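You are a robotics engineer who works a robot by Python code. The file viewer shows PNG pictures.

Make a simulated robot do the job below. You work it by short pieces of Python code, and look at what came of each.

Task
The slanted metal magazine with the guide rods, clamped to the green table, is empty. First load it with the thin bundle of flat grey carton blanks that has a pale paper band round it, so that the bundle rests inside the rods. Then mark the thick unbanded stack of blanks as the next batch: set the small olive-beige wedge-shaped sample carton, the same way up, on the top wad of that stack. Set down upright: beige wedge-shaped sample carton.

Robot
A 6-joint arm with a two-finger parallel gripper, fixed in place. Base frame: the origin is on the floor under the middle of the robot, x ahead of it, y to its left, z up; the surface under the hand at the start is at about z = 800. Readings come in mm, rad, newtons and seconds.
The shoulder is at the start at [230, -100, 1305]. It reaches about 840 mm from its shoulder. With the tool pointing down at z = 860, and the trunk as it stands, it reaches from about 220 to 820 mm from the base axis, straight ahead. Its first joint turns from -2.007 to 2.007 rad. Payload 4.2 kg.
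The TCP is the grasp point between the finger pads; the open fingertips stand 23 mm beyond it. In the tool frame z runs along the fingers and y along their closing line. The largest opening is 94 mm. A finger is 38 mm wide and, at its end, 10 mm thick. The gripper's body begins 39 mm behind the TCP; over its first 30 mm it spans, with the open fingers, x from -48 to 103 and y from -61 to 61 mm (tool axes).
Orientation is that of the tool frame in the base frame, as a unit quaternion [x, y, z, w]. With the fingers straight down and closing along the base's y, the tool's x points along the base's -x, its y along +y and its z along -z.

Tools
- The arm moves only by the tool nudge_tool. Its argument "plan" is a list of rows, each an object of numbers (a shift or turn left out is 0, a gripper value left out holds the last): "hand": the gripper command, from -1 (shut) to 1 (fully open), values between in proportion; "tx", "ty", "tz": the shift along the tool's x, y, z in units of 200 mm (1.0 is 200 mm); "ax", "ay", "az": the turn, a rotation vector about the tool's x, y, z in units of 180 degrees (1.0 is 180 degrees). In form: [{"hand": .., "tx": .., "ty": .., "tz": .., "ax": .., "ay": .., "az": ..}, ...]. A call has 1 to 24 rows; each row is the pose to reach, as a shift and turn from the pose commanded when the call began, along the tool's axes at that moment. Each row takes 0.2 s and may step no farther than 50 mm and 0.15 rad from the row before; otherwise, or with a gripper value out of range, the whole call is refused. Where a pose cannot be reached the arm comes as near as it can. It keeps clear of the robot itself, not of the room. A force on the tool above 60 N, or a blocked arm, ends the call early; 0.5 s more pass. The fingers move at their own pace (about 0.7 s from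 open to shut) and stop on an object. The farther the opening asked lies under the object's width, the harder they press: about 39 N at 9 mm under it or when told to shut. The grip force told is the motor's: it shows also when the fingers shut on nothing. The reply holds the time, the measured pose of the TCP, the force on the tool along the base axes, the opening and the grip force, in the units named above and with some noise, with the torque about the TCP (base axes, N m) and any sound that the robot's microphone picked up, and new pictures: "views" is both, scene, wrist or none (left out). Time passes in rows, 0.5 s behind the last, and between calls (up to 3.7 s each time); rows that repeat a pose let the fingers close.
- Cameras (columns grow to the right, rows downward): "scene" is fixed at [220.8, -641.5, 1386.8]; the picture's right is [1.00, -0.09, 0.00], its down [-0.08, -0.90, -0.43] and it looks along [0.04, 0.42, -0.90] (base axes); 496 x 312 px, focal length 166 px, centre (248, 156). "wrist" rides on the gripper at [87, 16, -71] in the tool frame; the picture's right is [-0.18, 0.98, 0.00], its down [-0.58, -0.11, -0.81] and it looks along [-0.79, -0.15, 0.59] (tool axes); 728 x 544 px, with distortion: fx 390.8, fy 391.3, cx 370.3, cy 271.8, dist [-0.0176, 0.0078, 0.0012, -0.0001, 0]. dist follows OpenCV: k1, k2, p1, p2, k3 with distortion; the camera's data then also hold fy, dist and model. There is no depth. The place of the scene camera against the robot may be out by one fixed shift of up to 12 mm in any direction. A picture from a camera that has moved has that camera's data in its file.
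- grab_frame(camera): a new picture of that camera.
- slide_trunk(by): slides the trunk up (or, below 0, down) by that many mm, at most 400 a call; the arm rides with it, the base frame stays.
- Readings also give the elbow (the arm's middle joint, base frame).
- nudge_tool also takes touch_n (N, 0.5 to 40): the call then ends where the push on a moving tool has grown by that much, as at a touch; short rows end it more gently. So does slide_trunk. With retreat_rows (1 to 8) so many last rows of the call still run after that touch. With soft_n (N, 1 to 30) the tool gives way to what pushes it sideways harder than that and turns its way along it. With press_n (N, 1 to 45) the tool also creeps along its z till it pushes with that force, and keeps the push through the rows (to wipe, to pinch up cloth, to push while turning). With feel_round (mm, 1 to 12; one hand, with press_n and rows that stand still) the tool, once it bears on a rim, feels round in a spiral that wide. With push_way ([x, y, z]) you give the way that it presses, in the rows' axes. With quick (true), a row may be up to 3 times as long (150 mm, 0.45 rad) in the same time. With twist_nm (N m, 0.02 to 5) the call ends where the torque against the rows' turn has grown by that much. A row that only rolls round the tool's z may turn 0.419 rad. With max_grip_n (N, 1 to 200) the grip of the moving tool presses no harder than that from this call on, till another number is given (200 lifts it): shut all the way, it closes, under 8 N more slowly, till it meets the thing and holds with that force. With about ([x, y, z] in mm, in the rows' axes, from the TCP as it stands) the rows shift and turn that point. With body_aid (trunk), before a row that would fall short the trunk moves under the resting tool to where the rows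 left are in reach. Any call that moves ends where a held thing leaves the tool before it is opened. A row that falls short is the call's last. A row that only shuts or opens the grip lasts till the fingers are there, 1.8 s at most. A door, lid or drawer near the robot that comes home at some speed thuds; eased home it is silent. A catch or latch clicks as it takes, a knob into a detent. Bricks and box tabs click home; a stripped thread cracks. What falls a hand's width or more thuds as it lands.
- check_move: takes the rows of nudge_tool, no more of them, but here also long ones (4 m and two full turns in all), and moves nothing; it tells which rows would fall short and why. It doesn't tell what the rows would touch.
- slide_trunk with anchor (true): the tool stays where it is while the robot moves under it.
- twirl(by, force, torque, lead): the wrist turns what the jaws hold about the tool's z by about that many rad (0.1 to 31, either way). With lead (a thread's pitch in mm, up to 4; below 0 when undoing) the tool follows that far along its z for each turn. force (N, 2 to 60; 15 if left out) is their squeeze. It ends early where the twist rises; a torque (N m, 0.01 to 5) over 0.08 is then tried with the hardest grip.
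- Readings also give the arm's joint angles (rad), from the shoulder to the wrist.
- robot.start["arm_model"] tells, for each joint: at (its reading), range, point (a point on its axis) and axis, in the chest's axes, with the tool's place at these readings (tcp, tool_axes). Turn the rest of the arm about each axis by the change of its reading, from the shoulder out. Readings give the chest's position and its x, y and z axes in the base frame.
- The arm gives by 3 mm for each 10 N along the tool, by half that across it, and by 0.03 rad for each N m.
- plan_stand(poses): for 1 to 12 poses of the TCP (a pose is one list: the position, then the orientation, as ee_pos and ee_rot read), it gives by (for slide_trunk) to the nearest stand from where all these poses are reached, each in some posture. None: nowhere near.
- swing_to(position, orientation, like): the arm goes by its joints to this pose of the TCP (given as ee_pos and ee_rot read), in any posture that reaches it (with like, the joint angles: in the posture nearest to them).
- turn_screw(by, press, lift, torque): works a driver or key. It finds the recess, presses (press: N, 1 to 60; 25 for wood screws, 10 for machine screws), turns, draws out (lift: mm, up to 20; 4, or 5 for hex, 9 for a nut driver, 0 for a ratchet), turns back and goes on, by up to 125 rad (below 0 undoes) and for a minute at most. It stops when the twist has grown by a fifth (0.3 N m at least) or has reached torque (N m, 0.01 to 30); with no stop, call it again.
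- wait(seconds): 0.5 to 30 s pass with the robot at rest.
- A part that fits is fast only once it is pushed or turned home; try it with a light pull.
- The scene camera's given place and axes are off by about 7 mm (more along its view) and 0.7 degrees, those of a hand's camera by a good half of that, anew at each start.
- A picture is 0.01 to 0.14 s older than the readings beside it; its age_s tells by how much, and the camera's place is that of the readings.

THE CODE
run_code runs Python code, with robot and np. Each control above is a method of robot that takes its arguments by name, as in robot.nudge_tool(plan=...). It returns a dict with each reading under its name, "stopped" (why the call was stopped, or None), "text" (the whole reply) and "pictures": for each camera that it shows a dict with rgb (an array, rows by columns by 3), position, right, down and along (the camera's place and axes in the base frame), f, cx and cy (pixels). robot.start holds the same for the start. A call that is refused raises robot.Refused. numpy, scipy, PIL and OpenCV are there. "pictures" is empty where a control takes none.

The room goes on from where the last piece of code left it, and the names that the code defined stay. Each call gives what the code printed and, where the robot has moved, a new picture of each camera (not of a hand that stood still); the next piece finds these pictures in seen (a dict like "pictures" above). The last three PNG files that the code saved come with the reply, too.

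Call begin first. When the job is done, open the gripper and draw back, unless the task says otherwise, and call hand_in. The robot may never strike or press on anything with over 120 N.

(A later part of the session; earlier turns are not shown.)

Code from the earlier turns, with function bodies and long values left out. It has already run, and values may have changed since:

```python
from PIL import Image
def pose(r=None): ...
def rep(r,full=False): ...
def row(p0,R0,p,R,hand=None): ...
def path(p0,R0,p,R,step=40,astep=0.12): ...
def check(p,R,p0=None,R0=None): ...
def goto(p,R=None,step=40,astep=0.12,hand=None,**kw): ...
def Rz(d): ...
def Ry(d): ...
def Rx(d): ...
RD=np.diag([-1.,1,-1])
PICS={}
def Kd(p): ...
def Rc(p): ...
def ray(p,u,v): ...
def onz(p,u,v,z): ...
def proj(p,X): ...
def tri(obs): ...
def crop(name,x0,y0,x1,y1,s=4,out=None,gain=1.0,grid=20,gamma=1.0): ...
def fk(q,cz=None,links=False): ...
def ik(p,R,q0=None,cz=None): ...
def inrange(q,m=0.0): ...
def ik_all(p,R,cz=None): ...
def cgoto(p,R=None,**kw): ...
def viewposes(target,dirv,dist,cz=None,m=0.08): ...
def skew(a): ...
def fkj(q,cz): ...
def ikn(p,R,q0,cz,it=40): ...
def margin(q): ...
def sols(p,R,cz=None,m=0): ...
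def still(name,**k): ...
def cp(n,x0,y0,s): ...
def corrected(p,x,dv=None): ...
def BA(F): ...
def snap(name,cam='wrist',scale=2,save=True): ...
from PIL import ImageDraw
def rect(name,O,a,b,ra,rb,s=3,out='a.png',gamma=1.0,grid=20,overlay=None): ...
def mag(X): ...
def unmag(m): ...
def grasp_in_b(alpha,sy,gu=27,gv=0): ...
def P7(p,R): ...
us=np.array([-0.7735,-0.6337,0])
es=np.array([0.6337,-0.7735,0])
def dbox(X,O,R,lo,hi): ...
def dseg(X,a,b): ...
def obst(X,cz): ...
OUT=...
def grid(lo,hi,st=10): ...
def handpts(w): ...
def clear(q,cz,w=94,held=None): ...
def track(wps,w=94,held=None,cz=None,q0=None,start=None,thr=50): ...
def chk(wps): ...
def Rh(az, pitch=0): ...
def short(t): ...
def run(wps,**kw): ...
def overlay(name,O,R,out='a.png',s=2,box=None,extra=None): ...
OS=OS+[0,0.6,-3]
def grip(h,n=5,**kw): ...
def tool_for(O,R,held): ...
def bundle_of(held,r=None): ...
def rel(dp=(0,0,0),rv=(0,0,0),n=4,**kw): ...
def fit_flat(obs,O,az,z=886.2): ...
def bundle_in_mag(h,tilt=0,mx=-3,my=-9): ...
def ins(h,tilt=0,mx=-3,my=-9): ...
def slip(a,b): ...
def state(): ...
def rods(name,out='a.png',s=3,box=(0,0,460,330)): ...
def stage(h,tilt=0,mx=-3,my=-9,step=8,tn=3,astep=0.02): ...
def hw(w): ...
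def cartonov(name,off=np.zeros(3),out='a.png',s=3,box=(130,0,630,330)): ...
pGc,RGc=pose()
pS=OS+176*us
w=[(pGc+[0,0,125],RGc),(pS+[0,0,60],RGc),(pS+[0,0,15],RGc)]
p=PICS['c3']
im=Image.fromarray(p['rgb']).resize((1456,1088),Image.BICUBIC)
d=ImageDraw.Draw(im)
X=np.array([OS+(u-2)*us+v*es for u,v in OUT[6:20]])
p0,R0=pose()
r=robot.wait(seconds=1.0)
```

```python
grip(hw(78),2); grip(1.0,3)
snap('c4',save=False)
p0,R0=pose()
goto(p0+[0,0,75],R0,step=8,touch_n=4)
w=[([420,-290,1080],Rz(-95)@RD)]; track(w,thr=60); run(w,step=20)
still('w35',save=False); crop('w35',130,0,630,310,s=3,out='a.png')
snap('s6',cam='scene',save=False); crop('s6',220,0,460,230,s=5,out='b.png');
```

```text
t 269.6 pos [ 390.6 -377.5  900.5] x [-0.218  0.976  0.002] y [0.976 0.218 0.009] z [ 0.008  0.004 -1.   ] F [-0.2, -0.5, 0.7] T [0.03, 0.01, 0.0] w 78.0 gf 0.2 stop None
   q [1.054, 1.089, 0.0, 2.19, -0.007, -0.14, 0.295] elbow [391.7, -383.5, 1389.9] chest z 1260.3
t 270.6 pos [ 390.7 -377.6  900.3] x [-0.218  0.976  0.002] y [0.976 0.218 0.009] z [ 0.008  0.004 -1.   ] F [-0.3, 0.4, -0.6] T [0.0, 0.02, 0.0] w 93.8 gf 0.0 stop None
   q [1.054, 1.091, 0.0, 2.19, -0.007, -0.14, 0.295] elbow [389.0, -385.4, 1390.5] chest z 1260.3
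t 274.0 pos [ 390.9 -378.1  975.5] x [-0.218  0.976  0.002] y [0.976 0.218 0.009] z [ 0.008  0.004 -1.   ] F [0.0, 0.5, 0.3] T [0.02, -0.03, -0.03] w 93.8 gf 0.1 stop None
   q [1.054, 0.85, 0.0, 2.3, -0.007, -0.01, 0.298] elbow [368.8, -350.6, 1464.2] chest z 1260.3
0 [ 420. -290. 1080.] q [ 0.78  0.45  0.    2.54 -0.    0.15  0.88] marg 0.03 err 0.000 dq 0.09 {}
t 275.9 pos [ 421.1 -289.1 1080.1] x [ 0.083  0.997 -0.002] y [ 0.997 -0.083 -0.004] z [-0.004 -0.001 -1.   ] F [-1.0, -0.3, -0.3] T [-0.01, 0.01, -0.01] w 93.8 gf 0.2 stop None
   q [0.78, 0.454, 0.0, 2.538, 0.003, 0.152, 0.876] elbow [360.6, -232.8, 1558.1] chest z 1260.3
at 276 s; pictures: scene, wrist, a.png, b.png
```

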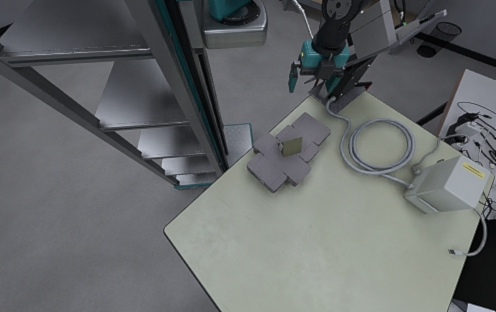

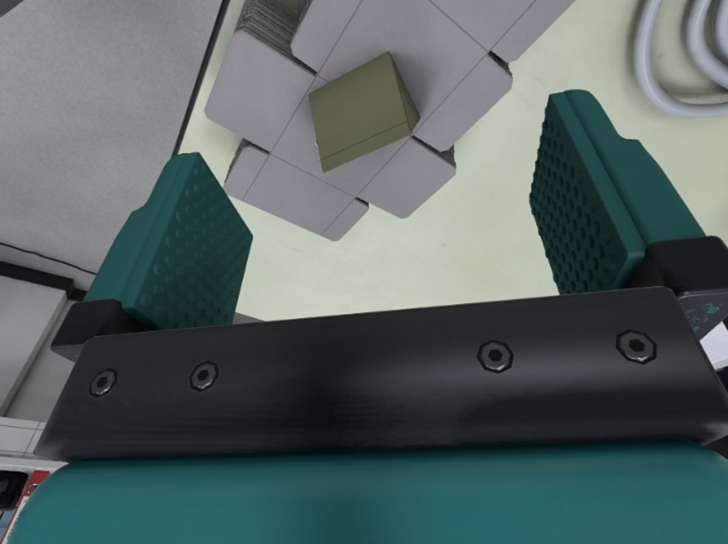

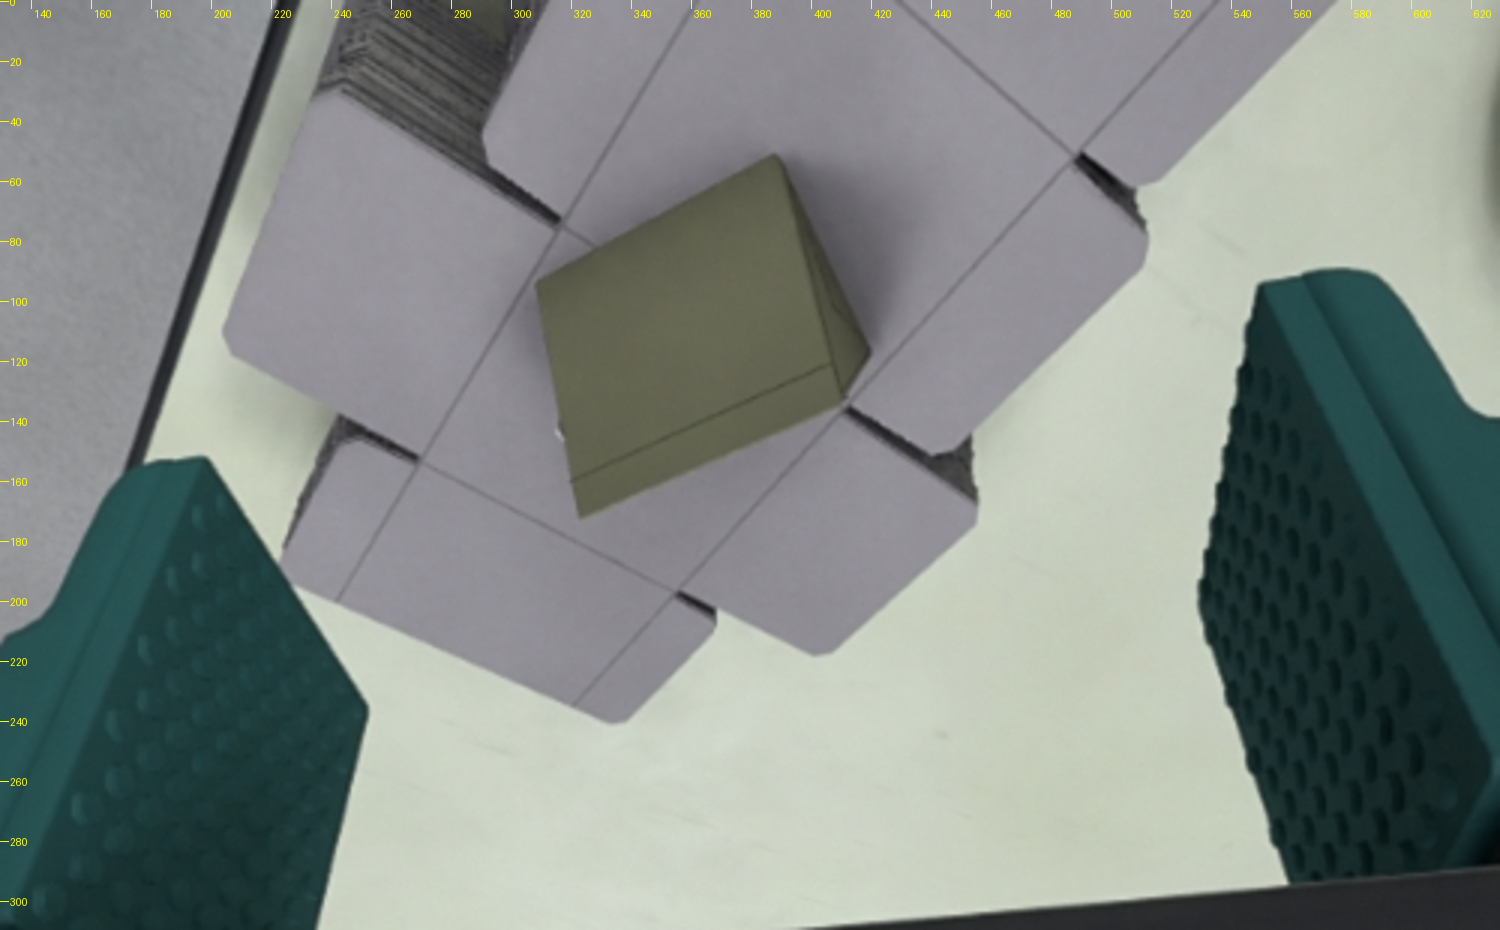

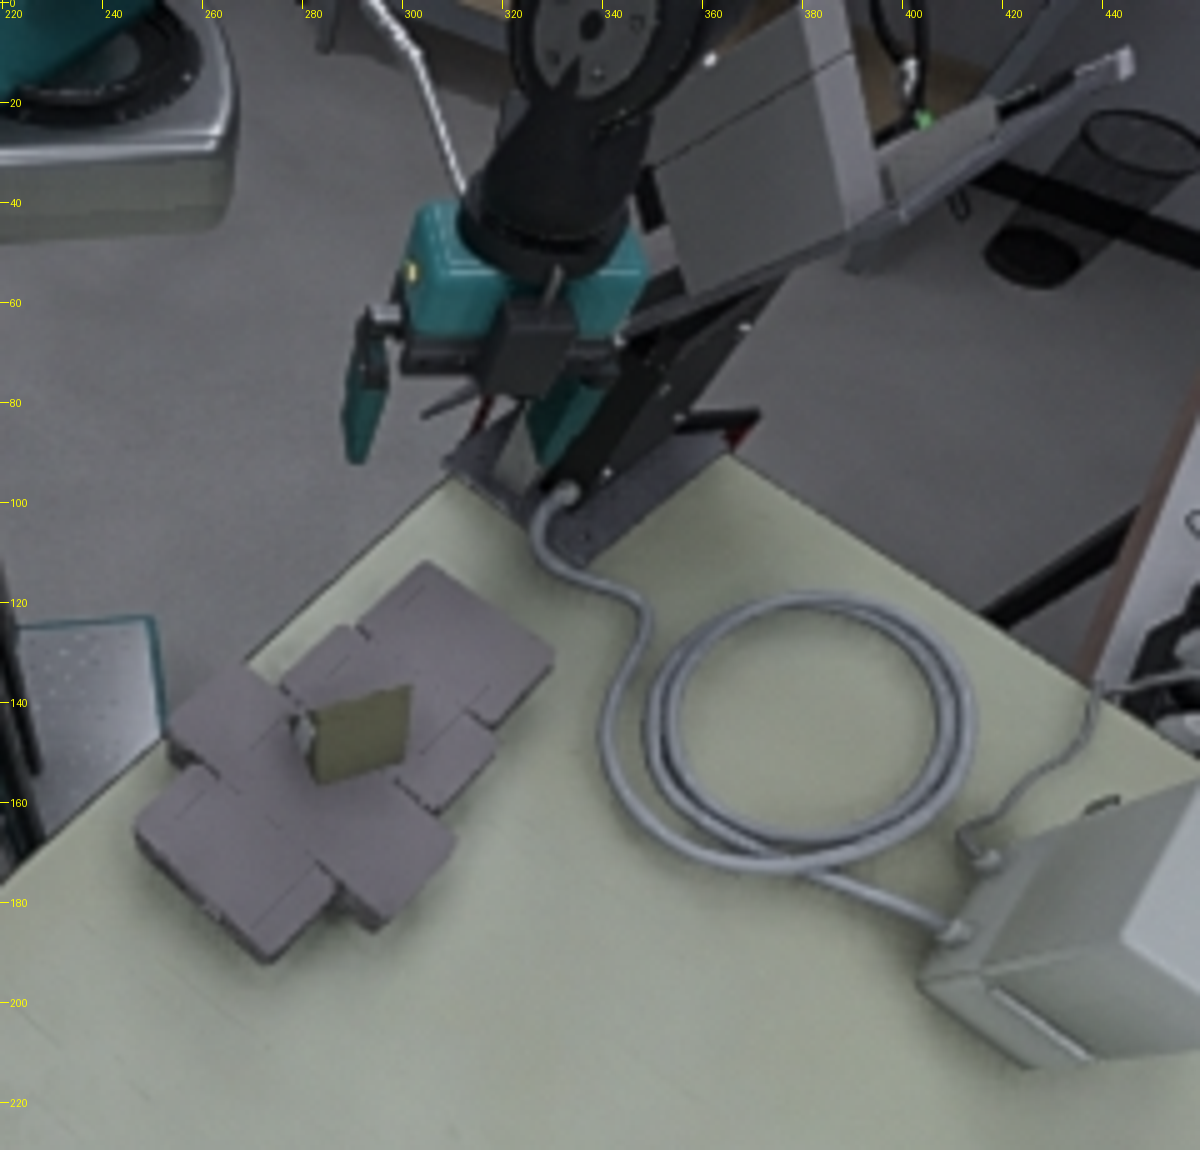

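```python
w=[([450,-340,1150],Rz(-85)@RD),([470,-330,1300],Rz(-80)@RD)]; track(w,thr=80); run(w,step=25)
rep(robot.slide_trunk(by=110))
w=[([540,-200,1470],Rz(-70)@RD),([540,50,1480],Rz(-60)@RD),([510,220,1480],Rz(-52)@RD)]; track(w,thr=100); run(w,step=30)
rep(robot.wait(seconds=3)); snap('w36',save=False); crop('w36',90,0,520,290,s=3,out='a.png',gamma=0.85)
snap('s7',cam='scene',save=False)
a=PICS['s0']['rgb'];b=PICS['s7']['rgb']; Image.fromarray(np.vstack([a[:,200:],b[:,200:]])).resize((296*3,624*3//1),Image.BICUBIC).save('b.png')
```

```text
0 [ 450. -340. 1150.] q [ 0.83  0.32  0.    2.32 -0.    0.5   0.66] marg 0.07 err 0.000 dq 0.07 {}
1 [ 470. -330. 1300.] q [ 0.76  0.03  0.    2.09 -0.    1.02  0.63] marg 0.26 err 0.000 dq 0.07 {}
t 277.7 pos [ 448.2 -340.5 1150.9] x [-0.083  0.997  0.003] y [ 0.997  0.083 -0.003] z [-0.003  0.003 -1.   ] F [0.5, 0.3, 0.0] T [0.02, 0.01, -0.02] w 93.8 gf 0.0 stop None
   q [0.833, 0.316, 0.0, 2.32, 0.0, 0.51, 0.656] elbow [325.4, -206.9, 1582.3] chest z 1260.3
t 279.5 pos [ 470.4 -328.6 1297.9] x [-0.176  0.984 -0.007] y [ 0.984  0.176 -0.002] z [-0.001 -0.007 -1.   ] F [0.1, -0.5, -0.3] T [-0.01, -0.02, -0.03] w 93.8 gf 0.0 stop None
   q [0.756, 0.031, 0.0, 2.096, 0.012, 1.011, 0.627] elbow [265.2, -131.8, 1606.6] chest z 1260.3
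t 281.4 pos [ 468.7 -328.1 1409.5] x [-0.176  0.984 -0.007] y [ 0.984  0.176 -0.002] z [-0.001 -0.007 -1.   ] F [-0.5, -0.1, -0.5] T [-0.01, -0.02, 0.0] w 93.8 gf 0.0 stop None
   q [0.757, 0.03, 0.0, 2.096, 0.01, 1.012, 0.627] elbow [262.5, -135.1, 1718.2] chest z 1369.4
0 [ 540. -200. 1470.] q [ 0.31 -0.04  0.    1.97 -0.    1.22  0.91] marg 0.27 err 0.000 dq 0.06 {}
1 [ 540.   50. 1480.] q [-0.45  0.01  0.    1.88 -0.    1.25  1.5 ] marg 0.23 err 0.000 dq 0.06 {}
2 [ 510.  220. 1480.] q [-0.85  0.23  0.    1.59 -0.    1.31  1.76] marg 0.34 err 0.000 dq 0.05 {}
t 283.1 pos [ 540.9 -201.3 1467.8] x [-0.339  0.941  0.   ] y [0.941 0.339 0.   ] z [ 0.  0. -1.] F [-0.7, 0.4, 0.0] T [0.01, 0.0, -0.02] w 93.8 gf 0.1 stop None
   q [0.314, -0.04, 0.0, 1.965, -0.002, 1.216, 0.913] elbow [251.1, -108.1, 1718.8] chest z 1369.4
t 285.4 pos [ 538.5   51.8 1482.9] x [-0.502  0.865 -0.002] y [0.865 0.502 0.001] z [ 0.002 -0.001 -1.   ] F [-0.1, 0.3, -0.2] T [-0.03, 0.01, -0.01] w 93.8 gf 0.1 stop None
   q [-0.456, 0.002, 0.0, 1.874, 0.005, 1.264, 1.494] elbow [260.8, -83.3, 1717.5] chest z 1369.4
t 287.3 pos [ 510.   220.  1481.5] x [-0.613  0.79  -0.001] y [0.79  0.613 0.003] z [ 0.003  0.001 -1.   ] F [-0.5, -0.1, -0.2] T [0.03, 0.01, -0.02] w 93.8 gf 0.0 stop None
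   q [-0.85, 0.229, 0.0, 1.599, -0.002, 1.312, 1.763] elbow [302.1, -14.0, 1704.4] chest z 1369.4
t 290.3 pos [ 510.   219.8 1481.5] x [-0.613  0.79  -0.001] y [0.79  0.613 0.003] z [ 0.003  0.001 -1.   ] F [-0.2, 0.8, -0.4] T [0.03, -0.01, 0.02] w 93.8 gf 0.0 stop None
   q [-0.85, 0.229, 0.0, 1.6, -0.002, 1.312, 1.763] elbow [302.1, -14.0, 1704.4] chest z 1369.4
at 290 s; pictures: scene, wrist, a.png, b.png
```

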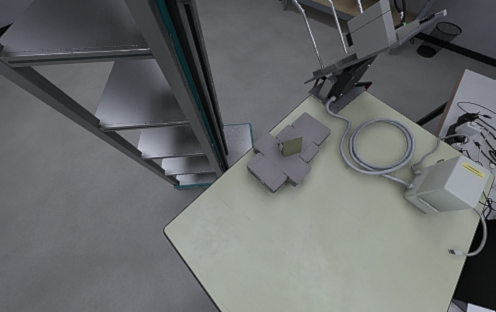

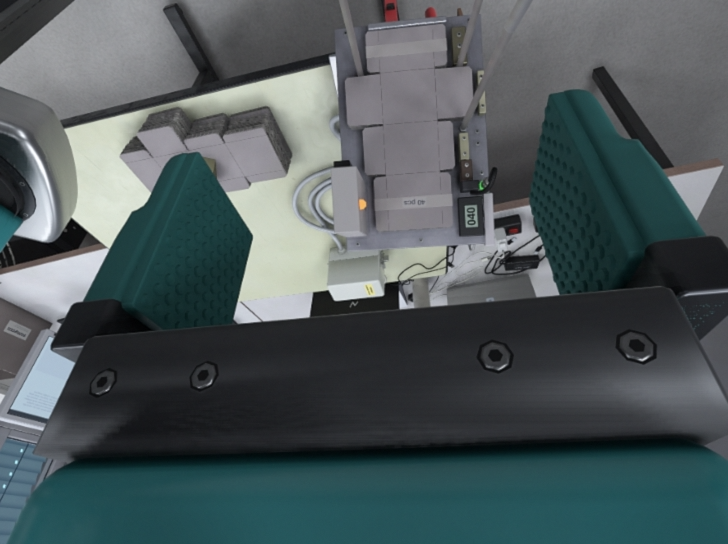

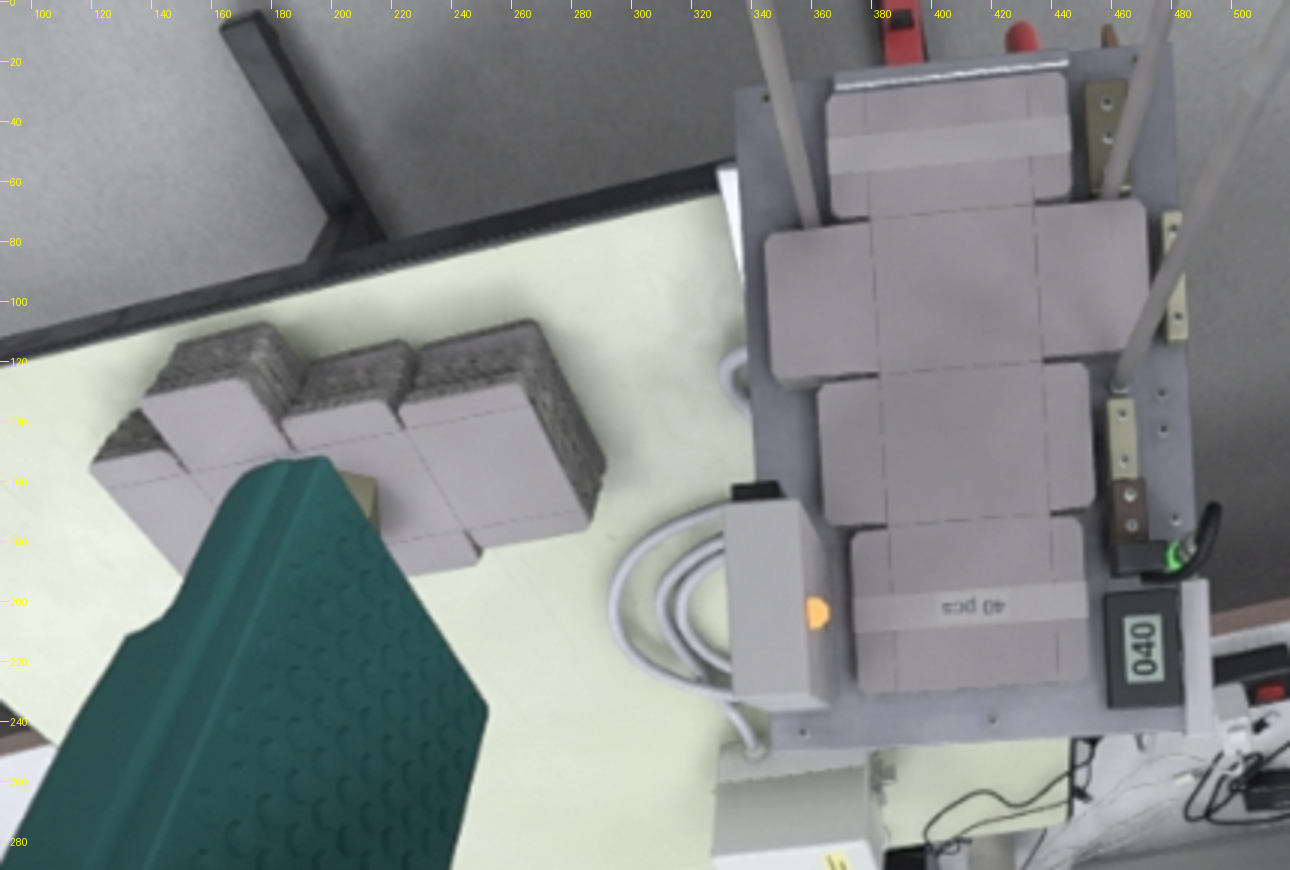

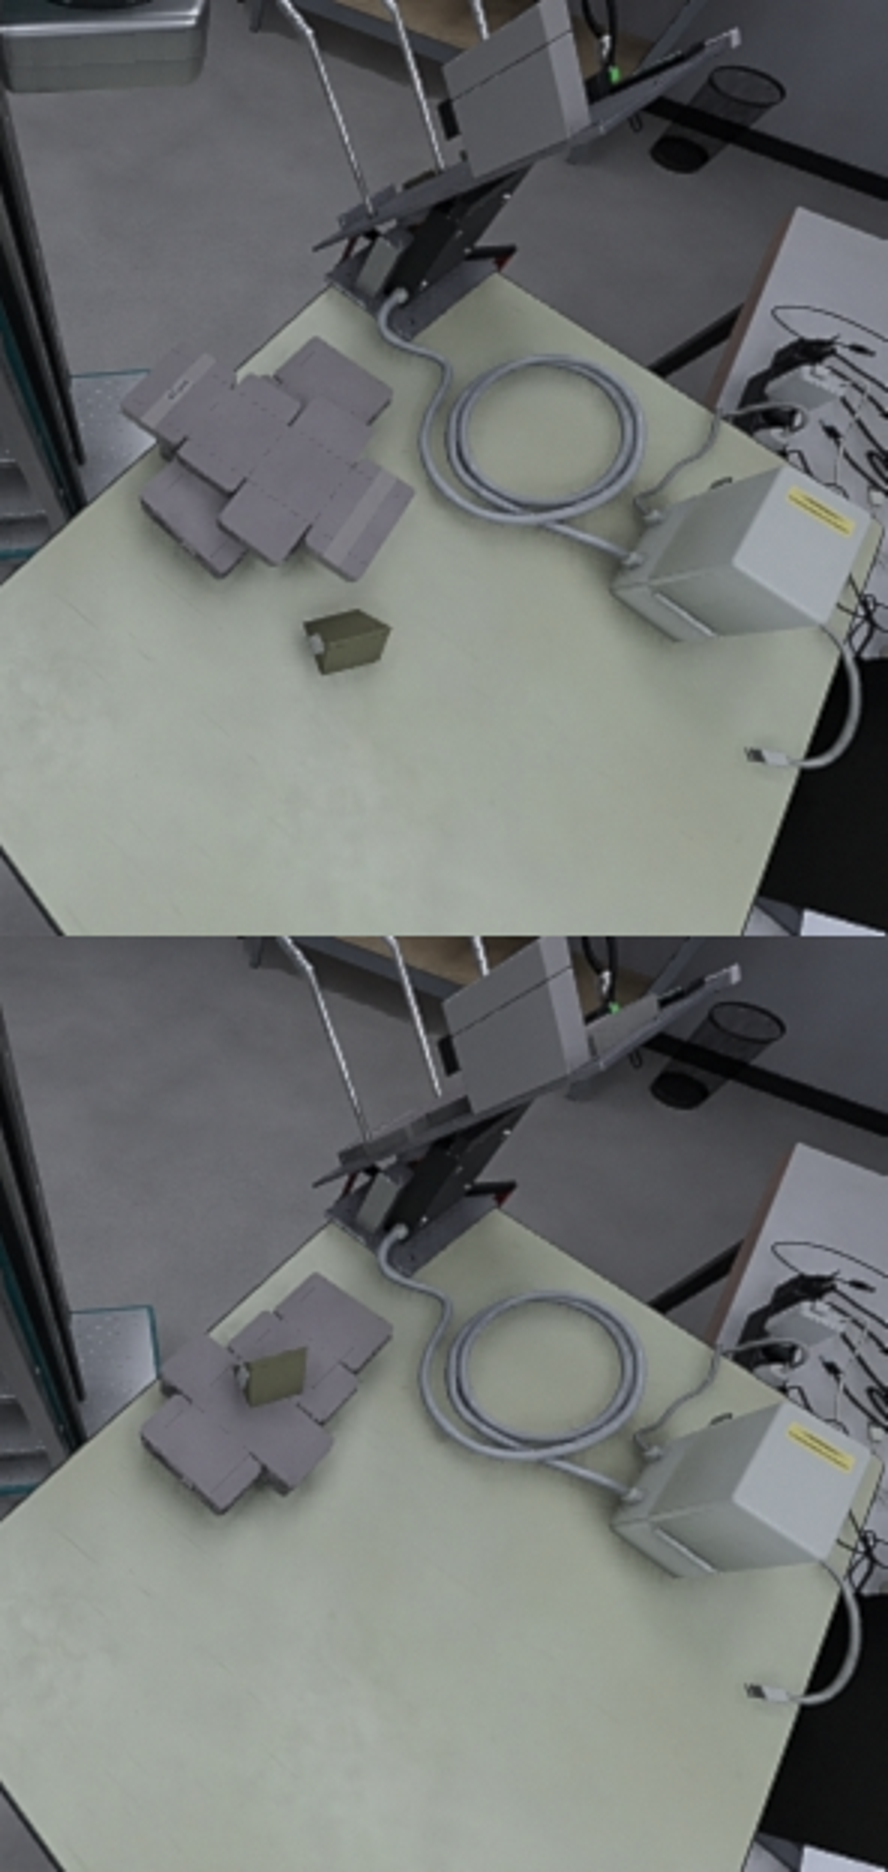

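Request:
hand_in()

```text
Handed in.
```

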